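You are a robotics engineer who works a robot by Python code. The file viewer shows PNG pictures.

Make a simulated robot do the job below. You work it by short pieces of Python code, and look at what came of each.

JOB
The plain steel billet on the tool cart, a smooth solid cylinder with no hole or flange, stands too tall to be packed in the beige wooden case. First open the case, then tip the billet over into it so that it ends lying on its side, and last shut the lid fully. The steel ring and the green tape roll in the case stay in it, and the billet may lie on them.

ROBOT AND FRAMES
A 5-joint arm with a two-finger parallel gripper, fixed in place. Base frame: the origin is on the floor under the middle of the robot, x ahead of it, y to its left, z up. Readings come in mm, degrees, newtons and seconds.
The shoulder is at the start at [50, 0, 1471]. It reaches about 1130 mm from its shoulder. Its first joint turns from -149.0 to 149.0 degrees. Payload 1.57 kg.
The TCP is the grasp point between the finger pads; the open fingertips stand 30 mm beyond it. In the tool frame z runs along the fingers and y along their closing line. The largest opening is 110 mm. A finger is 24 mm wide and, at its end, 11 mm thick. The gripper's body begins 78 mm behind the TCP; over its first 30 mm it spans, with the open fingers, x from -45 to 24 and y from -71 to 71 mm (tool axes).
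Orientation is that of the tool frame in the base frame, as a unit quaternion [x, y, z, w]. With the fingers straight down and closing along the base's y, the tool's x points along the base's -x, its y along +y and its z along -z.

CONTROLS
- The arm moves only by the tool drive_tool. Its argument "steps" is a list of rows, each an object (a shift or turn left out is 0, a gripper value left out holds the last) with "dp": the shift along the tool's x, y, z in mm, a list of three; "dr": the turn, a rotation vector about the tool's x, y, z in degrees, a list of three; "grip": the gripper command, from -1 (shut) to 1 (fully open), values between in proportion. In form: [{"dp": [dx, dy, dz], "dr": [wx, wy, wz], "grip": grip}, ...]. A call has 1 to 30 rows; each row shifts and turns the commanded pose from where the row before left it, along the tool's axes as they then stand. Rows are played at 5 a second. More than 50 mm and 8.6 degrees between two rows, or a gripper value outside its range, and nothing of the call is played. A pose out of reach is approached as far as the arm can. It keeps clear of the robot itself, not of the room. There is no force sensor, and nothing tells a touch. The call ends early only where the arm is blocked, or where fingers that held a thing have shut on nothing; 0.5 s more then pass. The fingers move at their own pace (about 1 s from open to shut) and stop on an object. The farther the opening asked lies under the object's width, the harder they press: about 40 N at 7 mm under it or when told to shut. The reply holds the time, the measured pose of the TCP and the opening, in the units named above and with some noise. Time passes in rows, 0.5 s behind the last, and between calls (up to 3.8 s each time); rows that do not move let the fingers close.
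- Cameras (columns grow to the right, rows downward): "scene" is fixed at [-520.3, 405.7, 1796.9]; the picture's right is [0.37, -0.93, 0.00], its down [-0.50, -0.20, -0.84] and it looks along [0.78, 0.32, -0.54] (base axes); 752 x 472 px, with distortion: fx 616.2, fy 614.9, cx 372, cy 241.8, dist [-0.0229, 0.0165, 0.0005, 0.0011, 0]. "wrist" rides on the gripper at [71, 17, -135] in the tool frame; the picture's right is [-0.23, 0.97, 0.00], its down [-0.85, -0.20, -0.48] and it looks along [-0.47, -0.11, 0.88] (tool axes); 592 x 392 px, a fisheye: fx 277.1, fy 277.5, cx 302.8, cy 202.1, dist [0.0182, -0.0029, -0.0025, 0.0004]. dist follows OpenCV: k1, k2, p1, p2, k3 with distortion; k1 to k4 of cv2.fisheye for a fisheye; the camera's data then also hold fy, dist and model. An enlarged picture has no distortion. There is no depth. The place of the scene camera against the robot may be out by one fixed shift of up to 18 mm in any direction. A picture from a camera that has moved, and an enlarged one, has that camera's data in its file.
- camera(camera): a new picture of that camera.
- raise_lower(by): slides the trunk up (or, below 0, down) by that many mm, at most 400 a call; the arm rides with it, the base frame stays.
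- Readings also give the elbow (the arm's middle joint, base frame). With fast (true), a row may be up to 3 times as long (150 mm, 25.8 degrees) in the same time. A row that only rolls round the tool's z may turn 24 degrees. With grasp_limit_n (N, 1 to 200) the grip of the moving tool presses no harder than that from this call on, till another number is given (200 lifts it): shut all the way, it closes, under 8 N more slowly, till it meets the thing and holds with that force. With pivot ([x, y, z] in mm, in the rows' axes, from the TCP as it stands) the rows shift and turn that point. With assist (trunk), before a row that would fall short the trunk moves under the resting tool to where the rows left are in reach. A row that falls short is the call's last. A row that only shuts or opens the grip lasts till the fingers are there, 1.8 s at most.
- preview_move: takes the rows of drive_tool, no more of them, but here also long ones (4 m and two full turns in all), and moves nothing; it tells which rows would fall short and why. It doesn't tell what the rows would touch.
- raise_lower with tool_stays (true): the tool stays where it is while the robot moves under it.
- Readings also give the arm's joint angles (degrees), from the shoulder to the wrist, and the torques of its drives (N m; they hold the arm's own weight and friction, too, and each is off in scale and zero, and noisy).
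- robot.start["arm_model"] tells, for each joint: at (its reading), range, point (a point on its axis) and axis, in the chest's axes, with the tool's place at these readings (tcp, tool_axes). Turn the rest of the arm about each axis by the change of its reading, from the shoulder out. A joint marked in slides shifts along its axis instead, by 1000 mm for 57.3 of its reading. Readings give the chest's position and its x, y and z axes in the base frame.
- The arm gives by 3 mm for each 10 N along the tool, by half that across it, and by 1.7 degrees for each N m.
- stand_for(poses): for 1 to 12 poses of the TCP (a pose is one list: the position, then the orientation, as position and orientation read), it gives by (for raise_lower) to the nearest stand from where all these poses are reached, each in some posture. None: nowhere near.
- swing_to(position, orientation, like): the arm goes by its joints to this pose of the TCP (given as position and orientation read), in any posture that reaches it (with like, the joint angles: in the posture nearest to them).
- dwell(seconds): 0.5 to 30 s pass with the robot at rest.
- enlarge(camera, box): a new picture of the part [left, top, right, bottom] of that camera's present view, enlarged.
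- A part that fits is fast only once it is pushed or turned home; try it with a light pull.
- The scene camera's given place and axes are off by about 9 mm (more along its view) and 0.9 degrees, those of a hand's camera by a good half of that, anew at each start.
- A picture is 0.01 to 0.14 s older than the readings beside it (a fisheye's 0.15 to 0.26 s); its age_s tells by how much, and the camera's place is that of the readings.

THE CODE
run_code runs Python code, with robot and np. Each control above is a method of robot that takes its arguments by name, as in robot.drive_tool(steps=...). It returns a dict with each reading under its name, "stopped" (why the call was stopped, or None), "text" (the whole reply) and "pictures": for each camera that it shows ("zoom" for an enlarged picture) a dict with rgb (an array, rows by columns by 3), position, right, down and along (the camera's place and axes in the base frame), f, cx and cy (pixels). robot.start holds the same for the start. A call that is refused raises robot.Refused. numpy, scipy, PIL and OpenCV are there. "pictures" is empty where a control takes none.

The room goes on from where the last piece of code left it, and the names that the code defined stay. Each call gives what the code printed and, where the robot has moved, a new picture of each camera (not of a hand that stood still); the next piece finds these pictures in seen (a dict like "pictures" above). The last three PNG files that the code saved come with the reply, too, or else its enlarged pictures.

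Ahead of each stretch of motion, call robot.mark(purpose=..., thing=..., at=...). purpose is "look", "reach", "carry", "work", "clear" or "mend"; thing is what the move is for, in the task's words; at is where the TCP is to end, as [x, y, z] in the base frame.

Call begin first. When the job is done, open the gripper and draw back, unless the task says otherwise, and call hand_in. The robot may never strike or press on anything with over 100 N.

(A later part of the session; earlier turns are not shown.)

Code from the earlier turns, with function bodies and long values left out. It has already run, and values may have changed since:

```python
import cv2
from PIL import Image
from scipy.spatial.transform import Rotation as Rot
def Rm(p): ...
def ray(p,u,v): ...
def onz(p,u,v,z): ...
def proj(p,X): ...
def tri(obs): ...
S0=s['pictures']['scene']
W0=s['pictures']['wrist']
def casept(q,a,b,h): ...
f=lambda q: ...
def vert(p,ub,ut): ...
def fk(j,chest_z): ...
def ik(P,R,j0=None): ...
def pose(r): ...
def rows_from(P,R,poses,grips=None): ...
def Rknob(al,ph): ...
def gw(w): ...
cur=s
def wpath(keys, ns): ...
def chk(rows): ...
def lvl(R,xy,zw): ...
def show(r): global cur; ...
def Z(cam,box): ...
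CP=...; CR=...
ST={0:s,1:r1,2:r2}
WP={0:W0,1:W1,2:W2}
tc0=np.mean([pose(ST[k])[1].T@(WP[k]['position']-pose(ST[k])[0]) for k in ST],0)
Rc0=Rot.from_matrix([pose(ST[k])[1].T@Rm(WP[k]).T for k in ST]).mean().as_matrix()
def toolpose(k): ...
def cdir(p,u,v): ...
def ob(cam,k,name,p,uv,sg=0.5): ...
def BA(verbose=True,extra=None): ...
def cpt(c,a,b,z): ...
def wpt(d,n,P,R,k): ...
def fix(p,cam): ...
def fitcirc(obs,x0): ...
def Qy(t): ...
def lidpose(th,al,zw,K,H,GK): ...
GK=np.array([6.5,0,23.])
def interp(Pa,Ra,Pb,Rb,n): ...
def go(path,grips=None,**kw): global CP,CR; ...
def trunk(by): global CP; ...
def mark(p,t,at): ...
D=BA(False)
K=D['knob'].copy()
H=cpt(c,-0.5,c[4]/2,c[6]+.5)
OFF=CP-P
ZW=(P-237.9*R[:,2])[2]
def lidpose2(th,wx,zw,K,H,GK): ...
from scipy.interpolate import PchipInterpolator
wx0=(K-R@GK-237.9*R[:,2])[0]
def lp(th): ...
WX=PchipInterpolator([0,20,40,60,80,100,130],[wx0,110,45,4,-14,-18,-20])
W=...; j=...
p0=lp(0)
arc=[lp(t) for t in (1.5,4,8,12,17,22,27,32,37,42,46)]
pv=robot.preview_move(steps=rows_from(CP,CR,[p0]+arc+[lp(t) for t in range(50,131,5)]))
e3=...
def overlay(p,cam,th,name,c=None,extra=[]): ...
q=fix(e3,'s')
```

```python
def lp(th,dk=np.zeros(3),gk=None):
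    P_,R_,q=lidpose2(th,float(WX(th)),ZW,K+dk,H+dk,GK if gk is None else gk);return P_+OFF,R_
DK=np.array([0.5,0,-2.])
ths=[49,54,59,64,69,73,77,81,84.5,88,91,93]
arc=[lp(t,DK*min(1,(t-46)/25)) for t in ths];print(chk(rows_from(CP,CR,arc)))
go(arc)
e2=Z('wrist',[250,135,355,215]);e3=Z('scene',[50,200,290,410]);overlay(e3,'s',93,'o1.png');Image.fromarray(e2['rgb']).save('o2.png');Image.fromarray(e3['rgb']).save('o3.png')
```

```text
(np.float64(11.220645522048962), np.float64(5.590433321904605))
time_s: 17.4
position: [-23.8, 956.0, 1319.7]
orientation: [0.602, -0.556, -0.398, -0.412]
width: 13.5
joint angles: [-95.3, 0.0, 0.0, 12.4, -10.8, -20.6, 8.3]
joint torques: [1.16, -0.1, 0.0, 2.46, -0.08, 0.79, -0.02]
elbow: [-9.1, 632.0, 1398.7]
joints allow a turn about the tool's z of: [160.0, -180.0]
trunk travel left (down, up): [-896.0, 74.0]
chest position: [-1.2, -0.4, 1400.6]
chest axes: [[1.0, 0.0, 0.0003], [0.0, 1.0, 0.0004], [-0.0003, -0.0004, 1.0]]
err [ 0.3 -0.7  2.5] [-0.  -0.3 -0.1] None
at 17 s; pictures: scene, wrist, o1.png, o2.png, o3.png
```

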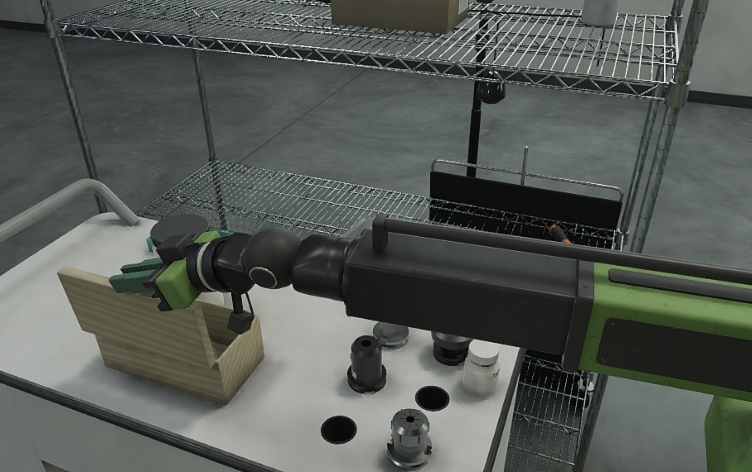

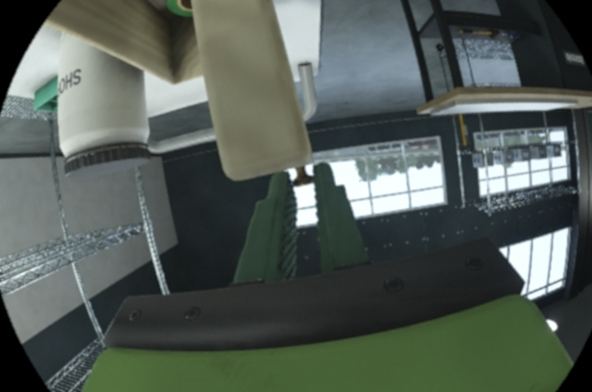

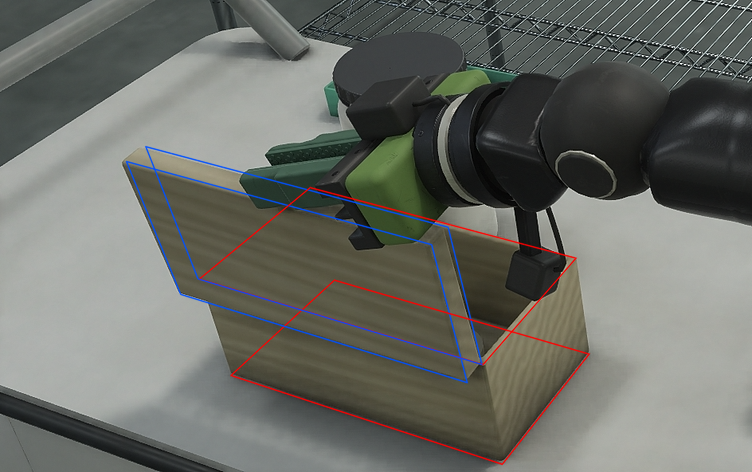

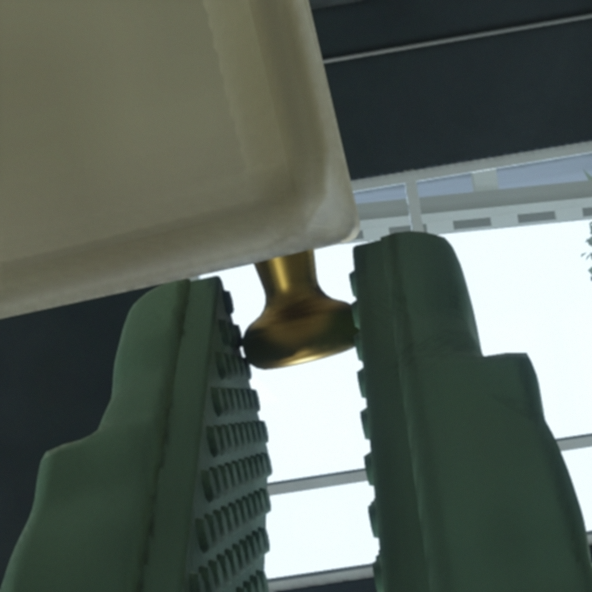

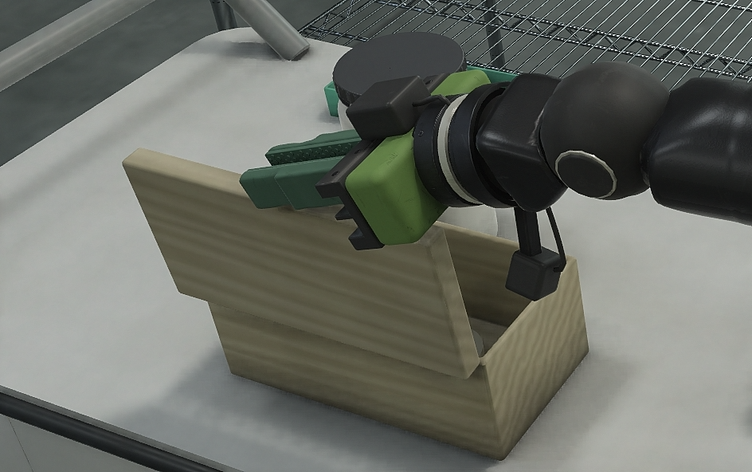

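```python
go([lp(t,DK) for t in (93.5,94.5,95.5,96.5)],[gw(w) for w in (18,23,28,33)])
e2=Z('wrist',[250,135,355,215]);e3=Z('scene',[30,200,290,410])
```

```text
time_s: 19.3
position: [-30.3, 958.9, 1316.1]
orientation: [0.629, -0.529, -0.389, -0.417]
width: 32.6
joint angles: [-95.3, 0.0, 0.0, 12.5, -6.0, -20.5, -0.4]
joint torques: [-0.38, -0.08, 0.03, -0.22, -0.11, 1.3, 0.05]
elbow: [-9.3, 634.9, 1401.1]
joints allow a turn about the tool's z of: [170.0, -170.0]
trunk travel left (down, up): [-896.0, 74.0]
chest position: [0.3, 0.3, 1400.2]
chest axes: [[1.0, 0.0, 0.0003], [0.0, 1.0, -0.0001], [-0.0003, 0.0001, 1.0]]
err [1.4 2.2 0.1] [ 0.1 -0.2  0. ] None
at 19 s; pictures: scene, wrist, 064_zoom.png, 065_zoom.png
```

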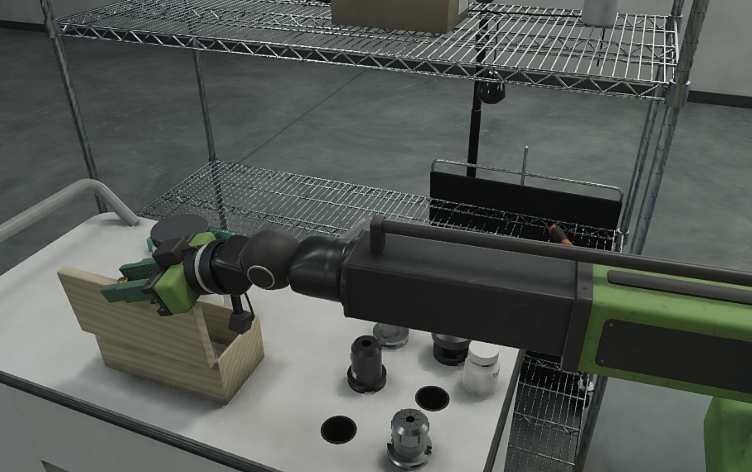

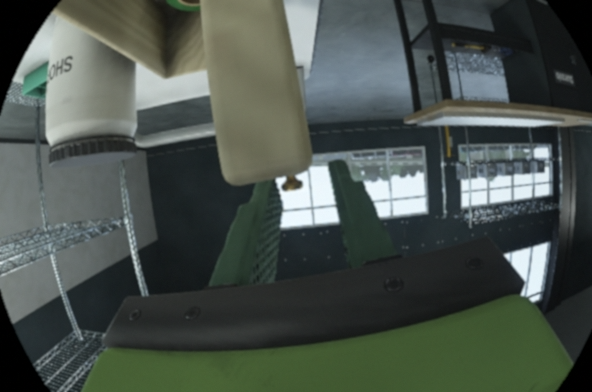

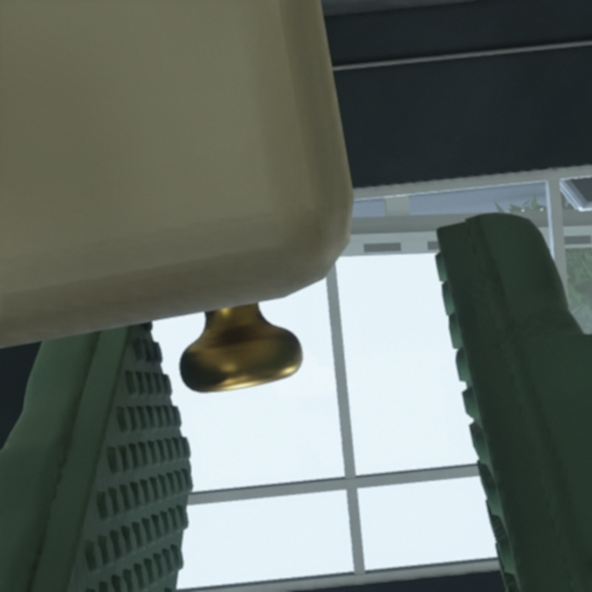

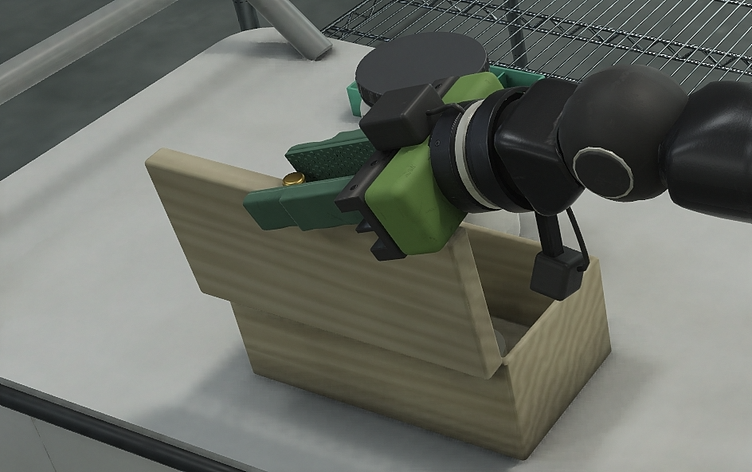

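```python
def casepatch():
    return Z('scene',[190,355,280,412])
def shift(a,b):
    g=lambda p:cv2.cvtColor(np.ascontiguousarray(p['rgb'][150:]),cv2.COLOR_RGB2GRAY).astype(np.float32)
    M=np.eye(2,3,dtype=np.float32)
    return cv2.findTransformECC(g(a),g(b),M,cv2.MOTION_TRANSLATION,(3,100,1e-5),None,15)[1][:,2]
pa=casepatch()
go([lp(t,DK+[0,0,1]) for t in (98,100,101.5)])
pb=casepatch();print(shift(pa,pb))
e2=Z('wrist',[250,135,355,215]);e3=Z('scene',[30,200,290,410])
```

```text
time_s: 20.4
position: [-40.5, 957.8, 1316.5]
orientation: [0.665, -0.488, -0.375, -0.423]
width: 32.6
joint angles: [-95.4, 0.0, 0.0, 12.6, -0.2, -21.1, -11.9]
joint torques: [0.31, -0.05, 0.04, 0.21, 0.09, 1.12, -0.03]
elbow: [-10.7, 638.1, 1401.4]
joints allow a turn about the tool's z of: [180.0, -160.0]
trunk travel left (down, up): [-896.0, 74.0]
chest position: [0.4, 0.6, 1403.0]
chest axes: [[1.0, 0.0, 0.0002], [0.0, 1.0, 0.0], [-0.0002, 0.0, 1.0]]
err [1.8 1.  2.1] [0.3 0.1 0.1] None
[-0.4  0.3]
at 20 s; pictures: scene, wrist, 069_zoom.png, 070_zoom.png, 071_zoom.png
```

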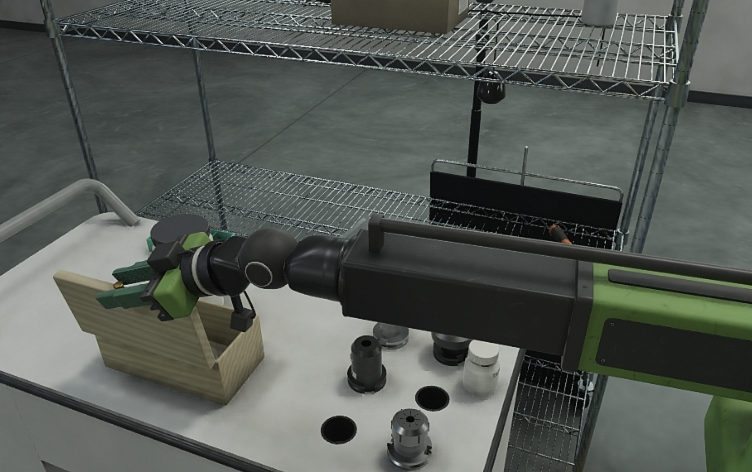

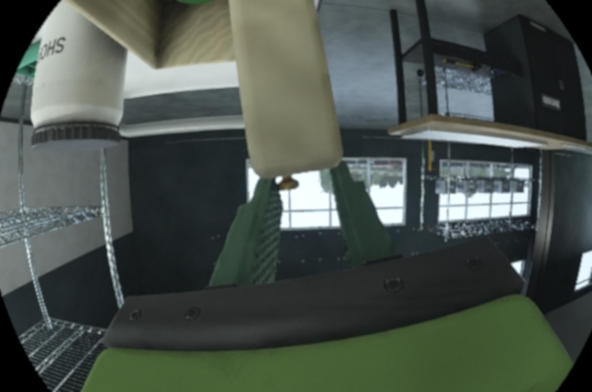

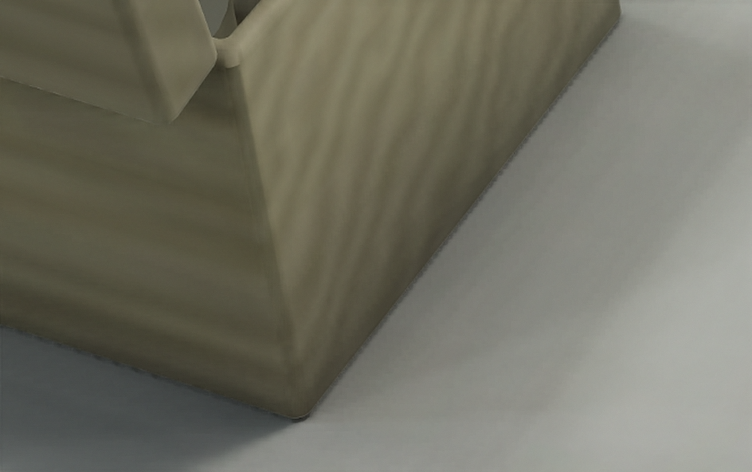

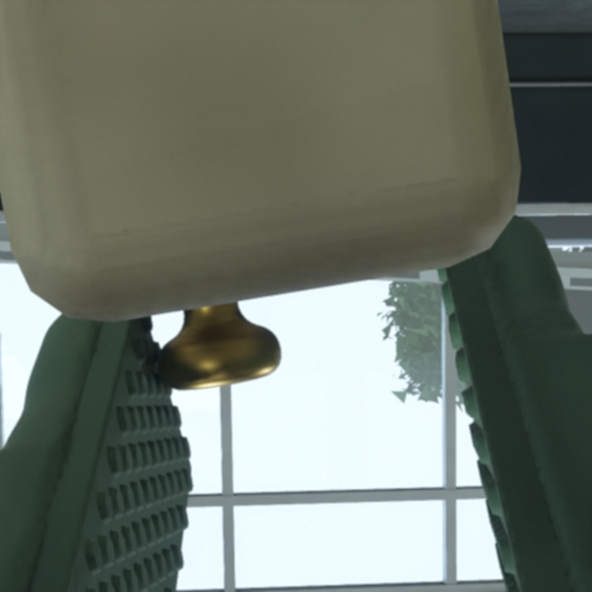

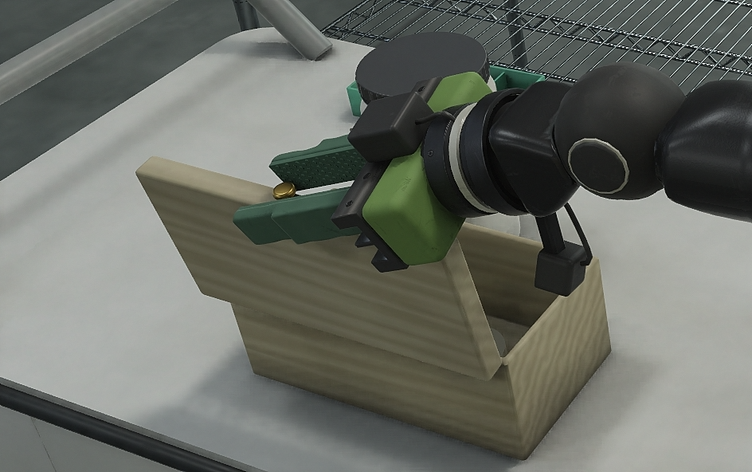

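```python
ST[5]=cur;WP[5]=seen['wrist'];OPEN=(CP.copy(),CR.copy());e2open=e2
def boxpts(x,y,z,st=8):
    g=[np.linspace(a,b,max(2,int(np.ceil(abs(b-a)/st))+1)) for a,b in (x,y,z)]
    G=np.array(np.meshgrid(*g)).reshape(3,-1).T
    m=np.zeros(len(G),bool)
    for i,(a,b) in enumerate((x,y,z)): m|=np.isclose(G[:,i],a)|np.isclose(G[:,i],b)
    return G[m]
def handpts(P,R,w):
    h=w/2;d={}
    d['fing']=np.vstack([boxpts((-12,12),(s_*h,s_*(h+11.5)),(0,30),4) for s_ in (1,-1)]+[boxpts((-12,12),(s_*h,s_*(h+17)),(-78,0),4) for s_ in (1,-1)])
    d['body']=np.vstack([boxpts((-24,24),(-58,58),(-125,-78),5),boxpts((-50,-24),(-40,40),(-140,-90),5),boxpts((-36,36),(-36,36),(-200,-125))])
    d['cam']=boxpts((52,96),(0,36),(-165,-122),5)
    d={k:P+v@R.T for k,v in d.items()}
    W=P-237.9*R[:,2];u=np.array([W[0]-50,W[1],0]);u/=np.linalg.norm(u);A=np.array([u,[-u[1],u[0],0],[0,0,1]]).T
    d['wrist']=W+boxpts((-120,42),(-42,42),(-42,42))@A.T
    d['arm']=W+boxpts((-520,-110),(-55,55),(-60,60),10)@A.T
    return d
def sdbox(X,lo,hi):
    q=np.maximum(np.array(lo)-X,X-np.array(hi));return np.linalg.norm(np.maximum(q,0),axis=1)+np.minimum(q.max(1),0)
def sdcyl(X,x,y,r,top):
    q=np.c_[np.hypot(X[:,0]-x,X[:,1]-y)-r,X[:,2]-top];return np.linalg.norm(np.maximum(q,0),axis=1)+np.minimum(q.max(1),0)
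CYL={'jar':(184,1051,55,1262),'knurl':(350,680.3,31,1180),'cone':(240,681,20,1170),'blk2':(349.5,570.6,32,1163),'blk1':(129.4,681.5,32,1162),'mill':(240,571,42,1150),'bottle':(195,515,32,1175),'billet':(374.8,765.2,21,1189)}
CASE=D['case'].copy()
def clear(P,R,w,th,skip=(),extra=None,n=3):
    c=CASE;Rz=Rot.from_euler('z',c[2],degrees=True).as_matrix();out=[]
    hp=handpts(P,R,w)
    if extra is not None: hp['load']=P+extra@R.T
    for k,X in hp.items():
        L=(X-[c[0],c[1],c[7]])@Rz;t=8
        o={n_:sdcyl(X,*v) for n_,v in CYL.items()}
        o['back']=sdbox(L,[0,0,0],[t,c[4],c[6]]);o['front']=sdbox(L,[c[3]-t,0,0],[c[3],c[4],c[6]]);o['near']=sdbox(L,[0,0,0],[c[3],t,c[6]]);o['far']=sdbox(L,[0,c[4]-t,0],[c[3],c[4],c[6]])
        LL=(L-[0,0,c[6]])@Qy(th);o['lid']=sdbox(LL,[0,0,0],[c[3],c[4],18]);o['knob']=sdbox(LL,[c[3],c[4]/2-7,3],[c[3]+13,c[4]/2+7,17])
        o['cart']=sdbox(X,[-100,455,0],[440,1500,c[7]]);o['shelf']=sdbox(X,[680,280,0],[1200,1900,2200])
        out+=[(round(float(v.min())),k,n_) for n_,v in o.items() if n_ not in skip]
    return sorted(out)[:n]
def Rside(az,pitch):
    a,p=np.radians([az,pitch]);z=np.array([np.cos(a)*np.cos(p),np.sin(a)*np.cos(p),-np.sin(p)]);x=np.array([np.cos(a)*np.sin(p),np.sin(a)*np.sin(p),np.cos(p)])
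    return np.array([x,np.cross(z,x),z]).T
def jpose(wxy,zw,j5,j6,j7):
    az=np.degrees(np.arctan2(wxy[1],wxy[0]-50.1));rad=np.hypot(wxy[1],wxy[0]-50.1)
    P,R=fk([-az,0,0,5.94+(rad-623.8)*.0573,j5,j6,j7],zw-.1);return P,Rot.from_matrix(R).as_matrix()
print('shelf post',tri([(fix(W0,'w'),321,137),(fix(S0,'s'),610,358)]))
B=D['billet'].copy()
for az in (145,155):
  for pit in (20,25,30):
    Rb=Rside(az,pit);Pb=np.array([B[0],B[1],1137])-12*Rb[:,2];print(az,pit,ik(Pb,Rb,np.array([0,0,0,0,70,-100,90.])),clear(Pb,Rb,66,97))
zw=(CP-237.9*CR[:,2])[2];j,W,rad=ik(CP,CR,np.array(cur['joint angles']));print(zw,j,W)
```

```text
shelf post (array([705.7, 284.6, 764.9]), [np.float64(0.8805099293548573), np.float64(0.8805099293548392)])
145 20 (array([-50.6,   0. ,   0. ,  16.9,  69.9, -94.1,  88.5]), array([ 567.3,  630.2, 1222.5]), np.float64(815.2656766651004)) [(3, 'fing', 'knurl'), (12, 'fing', 'billet'), (26, 'body', 'knurl')]
145 25 (array([-51.2,   0. ,   0. ,  16.9,  64.9, -93.4,  88.4]), array([ 560.4,  635. , 1242.7]), np.float64(814.6716946567093)) [(3, 'fing', 'knurl'), (12, 'fing', 'billet'), (24, 'body', 'knurl')]
145 30 (array([-51.9,   0. ,   0. ,  16.8,  60. , -92.7,  88.5]), array([ 552.2,  640.8, 1262. ]), np.float64(814.0683369613567)) [(3, 'fing', 'knurl'), (12, 'fing', 'billet'), (23, 'body', 'knurl')]
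155 20 (array([ -51.1,    0. ,    0. ,   19.2,   69.4, -103.1,   85.2]), array([ 587.8,  665.7, 1222.5]), np.float64(855.6946768238663)) [(6, 'fing', 'knurl'), (12, 'fing', 'billet'), (33, 'wrist', 'shelf')]
155 25 (array([ -51.6,    0. ,    0. ,   19.1,   64.4, -102.1,   84.3]), array([ 580.2,  669.2, 1242.7]), np.float64(853.7242903826805)) [(6, 'fing', 'knurl'), (12, 'fing', 'billet'), (34, 'fing', 'cart')]
155 30 (array([ -52.3,    0. ,    0. ,   19. ,   59.4, -101. ,   83.6]), array([ 571.1,  673.5, 1262. ]), np.float64(851.4496569429186)) [(6, 'fing', 'knurl'), (12, 'fing', 'billet'), (33, 'fing', 'cart')]
1399.9493712723581 [-95.5   0.    0.   12.5   0.5 -21.1 -12.7] [ -20.4  735.8 1400. ]
at 20 s; pictures: none, as the robot has not moved
```

```python
def wpath(keys,ns,j0=None):
    Q=[];j=np.array(cur['joint angles'],float) if j0 is None else j0
    for P,R in keys:
        j,W,rad=ik(P,R,j);Q.append(np.r_[j,(P-237.9*R[:,2])[2]])
    t=np.r_[0,np.cumsum(ns)];f=PchipInterpolator(t,np.array(Q))
    err=PchipInterpolator(t,np.array([k[0]-fk(q[:7],q[7])[0] for k,q in zip(keys,Q)]))
    out=[]
    for i in range(1,t[-1]+1):
        q=f(i);P,R=fk(q[:7],q[7]);out.append((P+err(i),Rot.from_matrix(R).as_matrix()))
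    return out
Rb=Rside(153,25);Pb=np.array([B[0],B[1],1137])-12*Rb[:,2]
keys=[(CP,CR),jpose((-14,715),zw,0,-16,-9),jpose((25,712),zw,0,-19,18),jpose((100,745),zw,3,-36,72),jpose((300,715),zw,32,-66,84),(lvl(Rb,Pb[:2]+[3,3],zw),Rb)]
path=wpath(keys,[2,4,8,8,9])
ws=np.interp(range(len(path)),[0,13,26],[33,33,64])
for (P,R),w in zip(path,ws): print(P,clear(P,R,w,97,n=2))
rows=rows_from(CP,CR,path);print(chk(rows));print(robot.preview_move(steps=rows[:30])['text'])
```

```text
[ -39.2  948.2 1327.9] [(4, 'fing', 'knob'), (17, 'fing', 'lid')]
[ -34.5  942.7 1334.4] [(12, 'fing', 'knob'), (23, 'fing', 'lid')]
[ -26.2  940.7 1333.4] [(12, 'fing', 'knob'), (21, 'fing', 'lid')]
[ -12.6  939.2 1330.6] [(11, 'fing', 'knob'), (18, 'fing', 'lid')]
[   2.9  937.9 1326.7] [(11, 'fing', 'knob'), (15, 'fing', 'lid')]
[  17.   936.7 1322.5] [(14, 'fing', 'knob'), (17, 'fing', 'lid')]
[  28.6  936.6 1317.7] [(22, 'fing', 'lid'), (23, 'fing', 'knob')]
[  39.   937.7 1311.5] [(30, 'fing', 'lid'), (33, 'fing', 'knob')]
[  48.8  939.6 1304.3] [(40, 'fing', 'lid'), (43, 'fing', 'knob')]
[  58.5  941.5 1296.3] [(50, 'cam', 'lid'), (50, 'fing', 'lid')]
[  68.5  942.9 1287.6] [(46, 'cam', 'lid'), (61, 'fing', 'lid')]
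[  79.4  943.1 1278.6] [(42, 'cam', 'lid'), (65, 'fing', 'front')]
[  91.6  941.5 1269.4] [(42, 'cam', 'lid'), (53, 'fing', 'front')]
[ 105.5  937.4 1260.3] [(41, 'fing', 'front'), (46, 'cam', 'lid')]
[ 121.4  930.7 1250.8] [(31, 'fing', 'front'), (40, 'fing', 'jar')]
[ 138.4  921.6 1240.9] [(26, 'fing', 'front'), (38, 'fing', 'jar')]
[ 155.3  910.4 1231.6] [(31, 'fing', 'front'), (43, 'fing', 'jar')]
[ 171.2  897.8 1223.7] [(40, 'fing', 'front'), (46, 'fing', 'near')]
[ 185.8  884.4 1218. ] [(50, 'fing', 'front'), (51, 'fing', 'near')]
[ 199.   870.6 1214.9] [(58, 'fing', 'front'), (58, 'fing', 'near')]
[ 211.3  857.1 1214.3] [(68, 'fing', 'front'), (68, 'fing', 'near')]
[ 223.1  844.2 1215.6] [(80, 'fing', 'front'), (80, 'fing', 'near')]
[ 235.2  832.7 1218.4] [(83, 'body', 'billet'), (85, 'body', 'cone')]
[ 248.3  822.7 1223.1] [(75, 'body', 'billet'), (78, 'body', 'knurl')]
[ 262.7  814.  1229.7] [(72, 'body', 'billet'), (75, 'body', 'knurl')]
[ 278.7  806.1 1238. ] [(73, 'body', 'billet'), (77, 'body', 'knurl')]
[ 296.5  798.6 1247.8] [(77, 'body', 'billet'), (79, 'fing', 'billet')]
[ 316.3  791.  1259.1] [(74, 'fing', 'billet'), (84, 'fing', 'knurl')]
[ 338.   782.8 1271.6] [(72, 'fing', 'billet'), (85, 'fing', 'knurl')]
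[ 361.8  773.7 1285.1] [(75, 'fing', 'billet'), (77, 'wrist', 'shelf')]
[ 387.5  763.  1299.4] [(41, 'wrist', 'shelf'), (87, 'fing', 'billet')]
(np.float64(31.284553750392753), np.float64(8.874428776402096))
every row is in reach
at 20 s; pictures: scene, wrist
```

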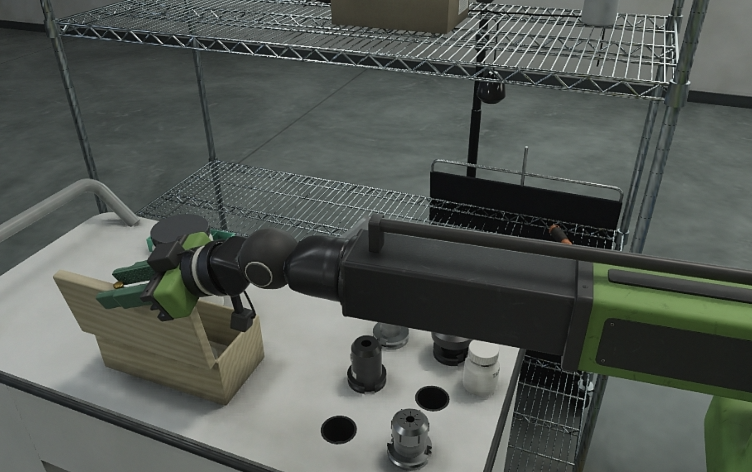

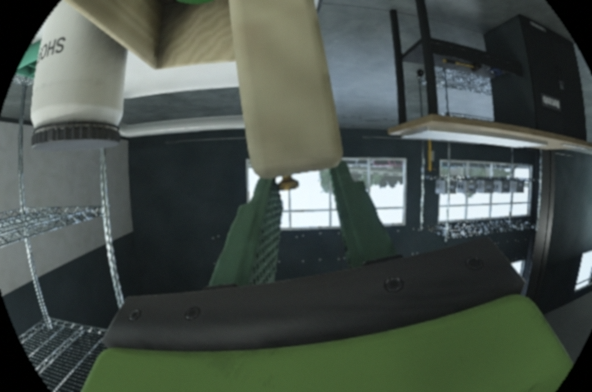

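```python
keys[4]=jpose((300,715),zw,40,-62,84)
path=wpath(keys,[2,4,9,8,9])
ws=np.interp(range(len(path)),[0,14,26],[37,48,64])
print(chk(rows_from(CP,CR,path)),min(clear(P,R,w,97,n=1)[0] for (P,R),w in zip(path[1:],ws[1:])))
mark('clear',"lid of the wooden case",path[14][0])
go(path[:15],[gw(w) for w in ws[:15]])
ST[6]=cur;WP[6]=cur['pictures']['wrist']
g2=Z('scene',[40,215,290,410])
```

```text
(np.float64(31.97677769103884), np.float64(8.41897338684423)) (11, 'fing', 'knob')
time_s: 24.1
position: [107.3, 938.2, 1263.0]
orientation: [-0.097, 0.885, 0.451, 0.062]
width: 47.5
joint angles: [-86.0, 0.0, 0.0, 13.1, 3.4, -36.1, 71.7]
joint torques: [-0.37, -0.04, 0.02, 0.36, -0.01, 0.97, 0.05]
elbow: [96.8, 645.9, 1405.2]
joints allow a turn about the tool's z of: [100.0, -240.0]
trunk travel left (down, up): [-896.0, 74.0]
chest position: [0.4, 0.6, 1403.3]
chest axes: [[1.0, 0.0, 0.0002], [0.0, 1.0, 0.0], [-0.0002, 0.0, 1.0]]
err [1.8 0.8 2.7] [-0.1  0.   0.2] None
Traceback (most recent call last):
  File "code30", line 7, in <module>
    ST[6]=cur;WP[6]=cur['pictures']['wrist']
                    ~~~~~~~~~~~~~~~^^^^^^^^^
KeyError: 'wrist'
at 24 s; pictures: scene, wrist
```

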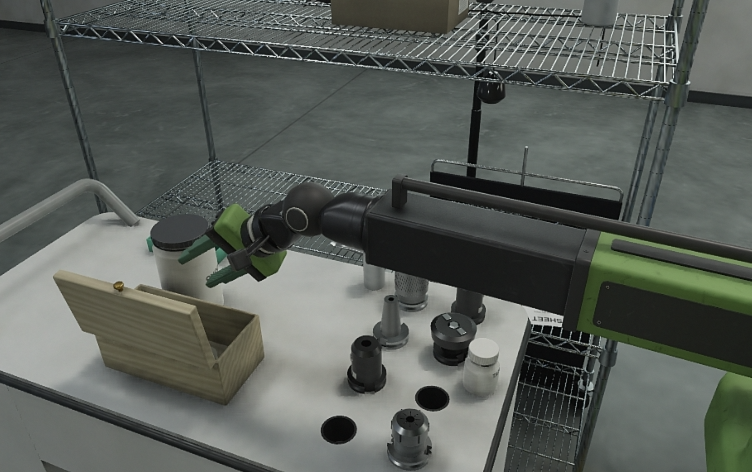

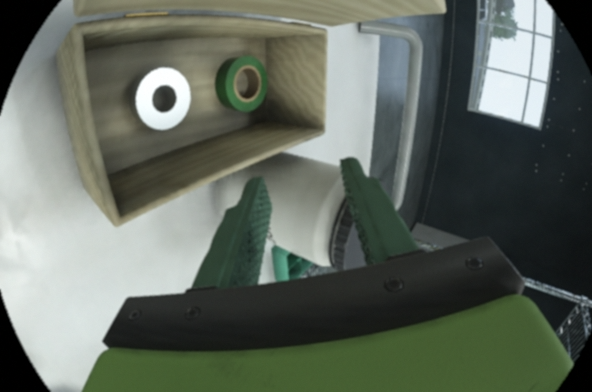

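```python
WP[6]=seen['wrist']
g1=Z('wrist',[50,5,230,230]);g3=Z('wrist',[190,5,340,155]);g2=Z('scene',[170,285,280,385])
```

```text
at 24 s; pictures: 077_zoom.png, 078_zoom.png, 079_zoom.png
```

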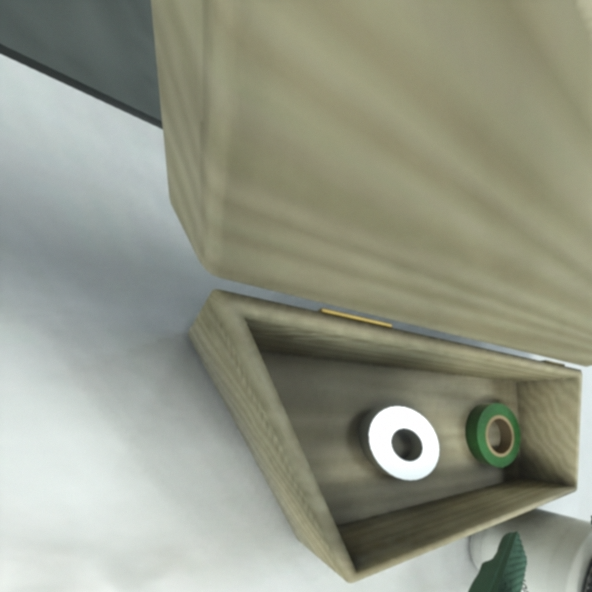

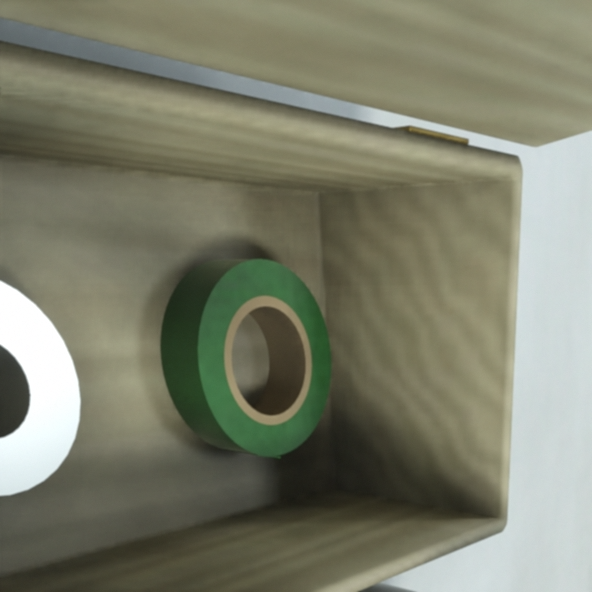

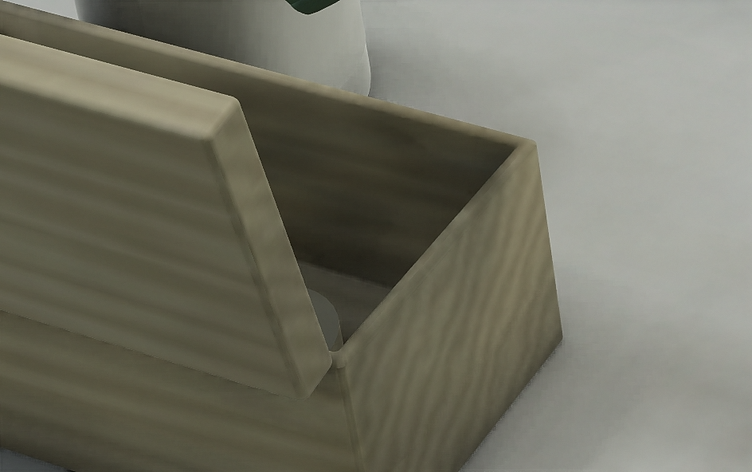

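```python
g4=Z('scene',[40,255,200,380])
```

```text
at 24 s; pictures: 080_zoom.png
```

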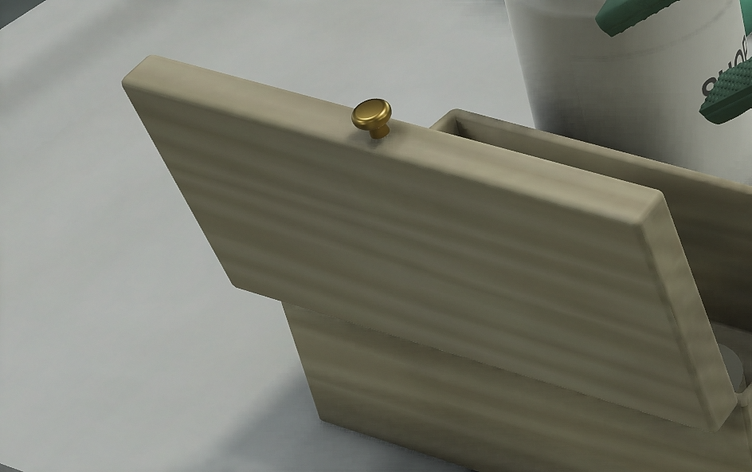

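```python
G1,G3,G2,G4=fix(g1,'w'),fix(g3,'w'),fix(g2,'s'),fix(g4,'s')
print('rim corners',tri([(G1,352,583),(G2,537,141)]),tri([(G3,508,529),(G4,454,108)]),tri([(G1,215,288),(G2,338,364)]))
zr=1177
print('outer',[onz(p,*uv,zr) for p,uv in [(G1,(215,288)),(G1,(352,583)),(G3,(508,529)),(G3,(522,156))]])
print('inner',[onz(p,*uv,zr) for p,uv in [(G1,(245,318)),(G1,(356,570)),(G3,(500,517)),(G3,(512,180))]])
for z in (1086,1090,1094,1098): print(z,[onz(p,*uv,z) for p,uv in [(G3,(319,193)),(G3,(328,492)),(G1,(262,352)),(G1,(338,526)),(G2,(390,287))]])
from scipy.optimize import least_squares
def circ(p,uvs,z):
    X=np.array([onz(p,*uv,z)[:2] for uv in uvs]);o=least_squares(lambda q:np.linalg.norm(X-q[:2],axis=1)-q[2],[*X.mean(0),25]);return o.x
for z in (1104,1108,1112):
    print(z,'tape top',circ(G3,[(258,258),(198,350),(268,456),(331,365),(215,287),(312,292),(222,428)],z),'near bottom',onz(G3,161,345,1091))
g5=Z('wrist',[115,55,215,145]);g6=Z('scene',[205,335,245,365])
```

```text
rim corners (array([ 118.7,  863.9, 1172.2]), [np.float64(0.023920412989982372), np.float64(0.023920412990148254)]) (array([ 117.4, 1102.6, 1173.6]), [np.float64(0.8268426537949043), np.float64(0.8268426537945138)]) (array([  -2.3,  863.4, 1174.7]), [np.float64(0.04012317470647215), np.float64(0.0401231747065064)])
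outer [array([  -1.8,  863. , 1177. ]), array([ 116.2,  863. , 1177. ]), array([ 116.3, 1098.4, 1177. ]), array([  -1.4, 1096.5, 1177. ])]
inner [array([   4.8,  867.1, 1177. ]), array([ 109.8,  867. , 1177. ]), array([ 110.4, 1092.2, 1177. ]), array([   5.2, 1091.1, 1177. ])]
1086 [array([   4.1, 1100.4, 1086. ]), array([ 114.1, 1095.1, 1086. ]), array([   3.8,  887. , 1086. ]), array([ 113.2,  886.8, 1086. ]), array([ 114.2,  934.1, 1086. ])]
1090 [array([   4.5, 1096.1, 1090. ]), array([ 112.8, 1090.9, 1090. ]), array([   4.3,  886.1, 1090. ]), array([ 111.9,  886. , 1090. ]), array([ 110.6,  931.1, 1090. ])]
1094 [array([   5. , 1091.9, 1094. ]), array([ 111.5, 1086.7, 1094. ]), array([   4.8,  885.3, 1094. ]), array([ 110.6,  885.1, 1094. ]), array([ 107. ,  928.1, 1094. ])]
1098 [array([   5.4, 1087.6, 1098. ]), array([ 110.2, 1082.5, 1098. ]), array([   5.2,  884.4, 1098. ]), array([ 109.3,  884.3, 1098. ]), array([ 103.4,  925.2, 1098. ])]
1104 tape top [  58.2 1051.1   31.7] near bottom [  51.5 1015.6 1091. ]
1108 tape top [  57.7 1047.4   31.1] near bottom [  51.5 1015.6 1091. ]
1112 tape top [  57.3 1043.6   30.6] near bottom [  51.5 1015.6 1091. ]
at 24 s; pictures: 081_zoom.png, 082_zoom.png
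```

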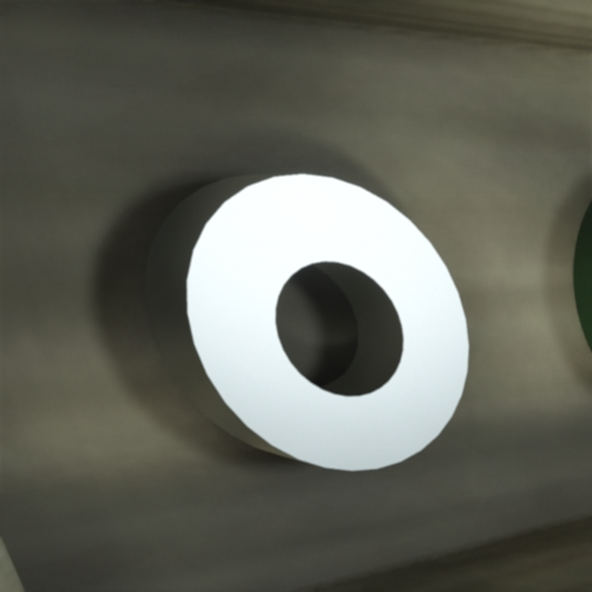

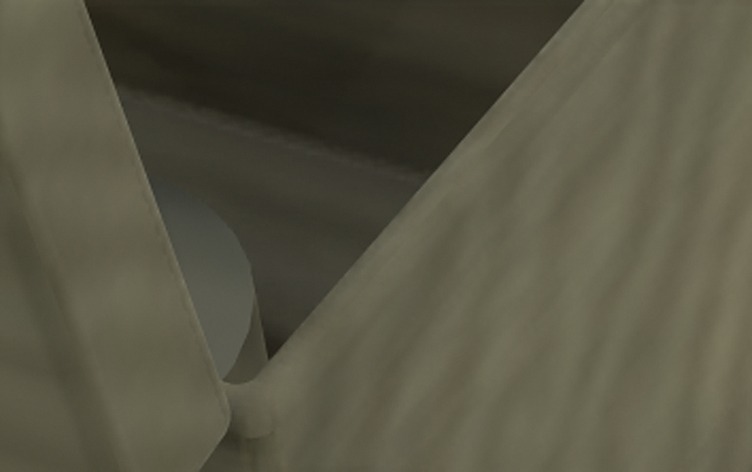

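```python
G5,G6=fix(g5,'w'),fix(g6,'s')
ringuv=[(298,174),(187,295),(352,471),(469,352),(225,200),(420,238),(240,415)]
print(fitcirc([(G5,ringuv),(G6,[(170,187),(215,208),(247,255),(252,310),(236,365)])],[55,940,1110,30]))
for z in (1106,1110,1114): print(z,circ(G5,ringuv,z),circ(G5,[(327,261),(276,315),(350,396),(403,340)],z))
print('hole bottom far',onz(G5,357,330,1090),'outer bottom near',onz(G5,146,290,1090))
```

```text
(array([  57.9,  947.3, 1105.8,   27. ]), array([ 0.2,  0.1,  0.4,  0.4,  0.4, -0.8, -0.3, -0.3,  0.3, -0.1, -0.4,
       -0.1]))
1106 [ 58.  947.   27.1] [ 57.9 947.2  12.4]
1110 [ 57.6 945.1  26.6] [ 57.5 945.3  12.2]
1114 [ 57.1 943.1  26.1] [ 57.  943.3  12. ]
hole bottom far [  59.9  958.2 1090. ] outer bottom near [  49.7  920.7 1090. ]
at 24 s; pictures: none, as the robot has not moved
```

```python
CASE[:3]=[-1.5,862,0.1];CASE[6]=92.5
Rb=Rside(158,30);Pb=np.array([B[0],B[1],1137])-10*Rb[:,2];print(ik(Pb,Rb,np.array([0,0,0,0,70,-100,90.])),clear(Pb,Rb,62,97))
keys=[(CP,CR),jpose((310,725),zw,38,-66,80),(lvl(Rb,Pb[:2]+OFF[:2]*.7,zw),Rb)]
path=wpath(keys,[8,9]);ws=np.interp(range(len(path)),[0,3],[52,62])
print(chk(rows_from(CP,CR,path)),[clear(P,R,w,97,n=1)[0] for (P,R),w in zip(path,ws)])
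pv=robot.preview_move(steps=rows_from(CP,CR,path));print(pv['text'])
if 'would fall' not in pv['text'] and min(clear(P,R,w,97,n=1)[0][0] for (P,R),w in zip(path,ws))>15:
    mark('reach','steel billet',Pb)
    go(path,[gw(w) for w in ws])
```

```text
(array([ -52.6,    0. ,    0. ,   19.6,   59.1, -103.3,   82.1]), array([ 574. ,  684.5, 1261. ]), np.float64(861.9792052652609)) [(9, 'fing', 'knurl'), (10, 'fing', 'billet'), (32, 'fing', 'cart')]
(np.float64(28.407489986928976), np.float64(7.69339177488599)) [(24, 'fing', 'front'), (18, 'fing', 'front'), (20, 'fing', 'front'), (26, 'fing', 'front'), (34, 'fing', 'front'), (42, 'fing', 'front'), (53, 'fing', 'front'), (66, 'fing', 'front'), (82, 'fing', 'front'), (78, 'body', 'billet'), (73, 'body', 'billet'), (73, 'body', 'billet'), (77, 'body', 'billet'), (74, 'fing', 'billet'), (68, 'fing', 'billet'), (64, 'fing', 'billet'), (49, 'wrist', 'shelf')]
every row is in reach
time_s: 26.0
position: [209.2, 866.3, 1228.3]
orientation: [0.138, 0.918, 0.284, -0.242]
width: 61.9
joint angles: [-71.2, 0.0, 0.0, 14.1, 36.5, -63.9, 79.7]
joint torques: [0.42, -0.05, 0.06, -0.03, 0.79, 0.4, -0.02]
elbow: [265.8, 628.5, 1402.5]
out of reach, approached as far as the arm can: row 8 (row 8: the arm can't take that pose from this posture; short by 8.0 mm and 2.0 degrees)
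joints allow a turn about the tool's z of: [90.0, -250.0]
trunk travel left (down, up): [-896.0, 74.0]
chest position: [0.4, -0.2, 1402.1]
chest axes: [[1.0, 0.0, 0.0002], [0.0, 1.0, -0.0001], [-0.0002, 0.0001, 1.0]]
err [-172.1  106.2  -52.7] [-21.2 -24.6 -17.6] None
at 26 s; pictures: scene, wrist
```

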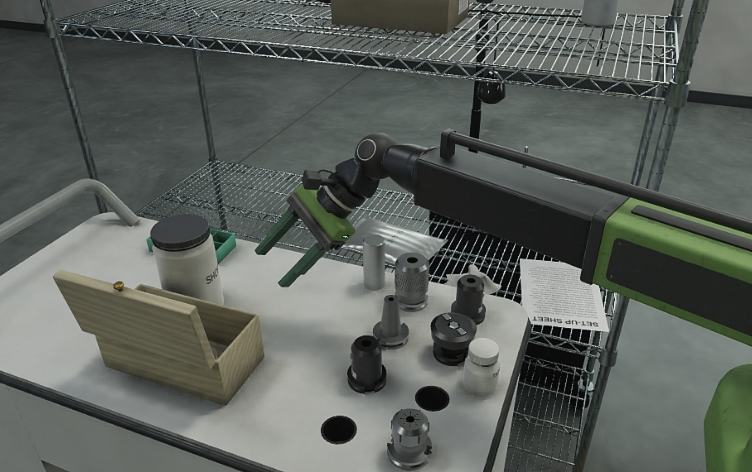

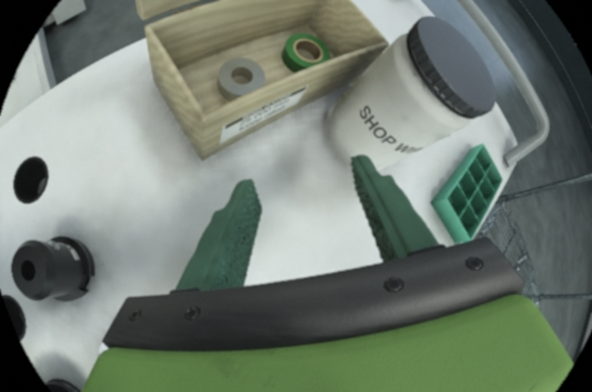

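```python
print(path[6][0],path[7][0],ik(*path[7]))
def avgpose(n=6):
    Ps=[];Rs=[]
    for i in range(n):
        r=robot.camera(camera='wrist');p=r['pictures']['wrist']
        R=Rot.from_matrix(Rm(p).T@Rc0.T).as_matrix();Ps.append(np.array(p['position'])-R@tc0);Rs.append(R)
        if 'position' in r: P,R=pose(r);Ps.append(P);Rs.append(R)
    print('spread',np.std(Ps,0),len(Ps))
    return np.mean(Ps,0),Rot.from_matrix(Rs).mean().as_matrix()
ST[7]=cur;WP[7]=seen['wrist']
CP,CR=avgpose();print(CP,CP-237.9*CR[:,2],fk(cur['joint angles'],1402)[0])
h1=Z('wrist',[135,0,395,165])
H1=fix(h1,'w')
```

```text
[ 203.2  871.8 1227.1] [ 216.6  861.1 1228.6] (array([-70.3,   0. ,   0. ,  14.3,  38. , -66. ,  80. ]), array([ 310. ,  724.8, 1399.9]), np.float64(770.0137918751003))
spread [0. 0. 0.] 6
[ 209.1  865.6 1229.8] [ 295.8  725.4 1401.3] [ 210.3  865.3 1230.3]
at 26 s; pictures: 092_zoom.png
```

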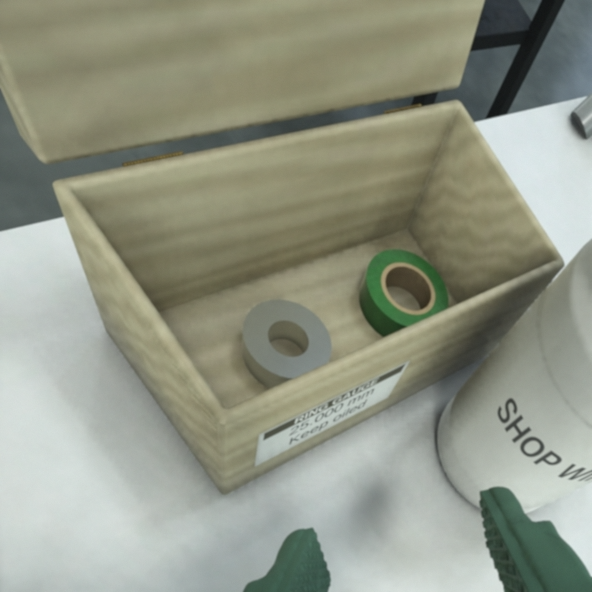

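```python
print('ring',tri([(H1,288,338.5),(G5,339.5,328.5)]),'tape',tri([(H1,408,288.5),(G3,268,360)]),'floor corner',tri([(H1,408,227),(G3,319,193)]))
print([tri([(H1,*a),(p,*b)]) for a,p,b in [((53,182),G1,(215,288)),((224,416),G1,(352,583)),((562,260),G3,(508,529)),((458,99),G3,(522,156))]])
CP=np.array([209.3,865.5,1229.8]);zw=(CP-237.9*CR[:,2])[2]
keys=[(CP,CR),(lvl(Rb,Pb[:2],zw),Rb)]
path=wpath(keys,[10]);print(chk(rows_from(CP,CR,path)),[clear(P,R,62,97,n=1)[0] for (P,R) in path])
pv=robot.preview_move(steps=rows_from(CP,CR,path));print(pv['text'])
if 'would fall' not in pv['text']:
    mark('reach','steel billet',Pb)
    go(path)
```

```text
ring (array([  56.5,  941.4, 1114.8]), [np.float64(0.9449317953249704), np.float64(0.9449317953249549)]) tape (array([  56.3, 1039.3, 1115.1]), [np.float64(0.3100313081045526), np.float64(0.3100313081046169)]) floor corner (array([   5.9, 1083.4, 1102.3]), [np.float64(0.23585281720446963), np.float64(0.23585281720440798)])
[(array([  -1. ,  860.3, 1181.4]), [np.float64(1.8172937078333065), np.float64(1.8172937078338152)]), (array([ 114.3,  861.7, 1180.4]), [np.float64(0.6266541430049198), np.float64(0.6266541430047903)]), (array([ 113.7, 1089.8, 1181.4]), [np.float64(0.6887988890901086), np.float64(0.6887988890905284)]), (array([  -0.9, 1092.4, 1180.2]), [np.float64(0.595980192025065), np.float64(0.5959801920247418)])]
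(np.float64(26.09299882510111), np.float64(4.040120734482193)) [(75, 'fing', 'front'), (79, 'body', 'billet'), (71, 'body', 'billet'), (69, 'body', 'billet'), (70, 'body', 'billet'), (70, 'fing', 'billet'), (64, 'fing', 'billet'), (59, 'fing', 'billet'), (60, 'fing', 'billet'), (47, 'wrist', 'shelf')]
every row is in reach
time_s: 28.7
position: [385.1, 763.3, 1281.9]
orientation: [0.165, 0.85, 0.097, -0.49]
width: 61.9
joint angles: [-52.5, 0.0, 0.0, 19.7, 59.0, -103.2, 82.0]
joint torques: [0.38, -0.07, -0.01, 0.26, 1.11, -0.25, 0.0]
elbow: [516.0, 604.4, 1402.1]
joints allow a turn about the tool's z of: [90.0, -90.0]
trunk travel left (down, up): [-896.0, 74.0]
chest position: [0.4, -0.2, 1402.1]
chest axes: [[1.0, 0.0, 0.0002], [0.0, 1.0, -0.0001], [-0.0002, 0.0001, 1.0]]
err [ 2.2  1.6 -0.5] [-0.2 -0.  -0.1] None
at 29 s; pictures: scene, wrist
```

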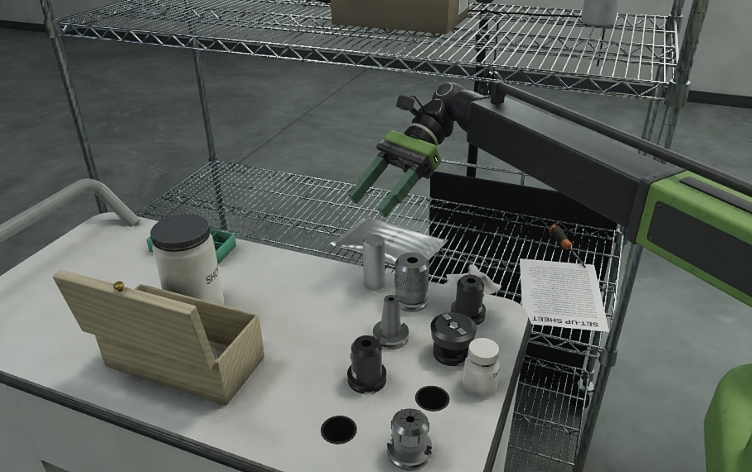

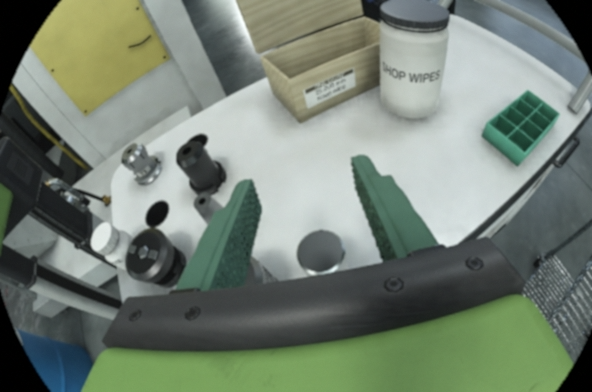

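```python
ST[8]=cur;WP[8]=seen['wrist']
i1=Z('wrist',[280,215,365,290]);i2=Z('wrist',[170,10,400,225]);i3=Z('scene',[335,115,455,225])
```

```text
at 29 s; pictures: 096_zoom.png, 097_zoom.png, 098_zoom.png
```

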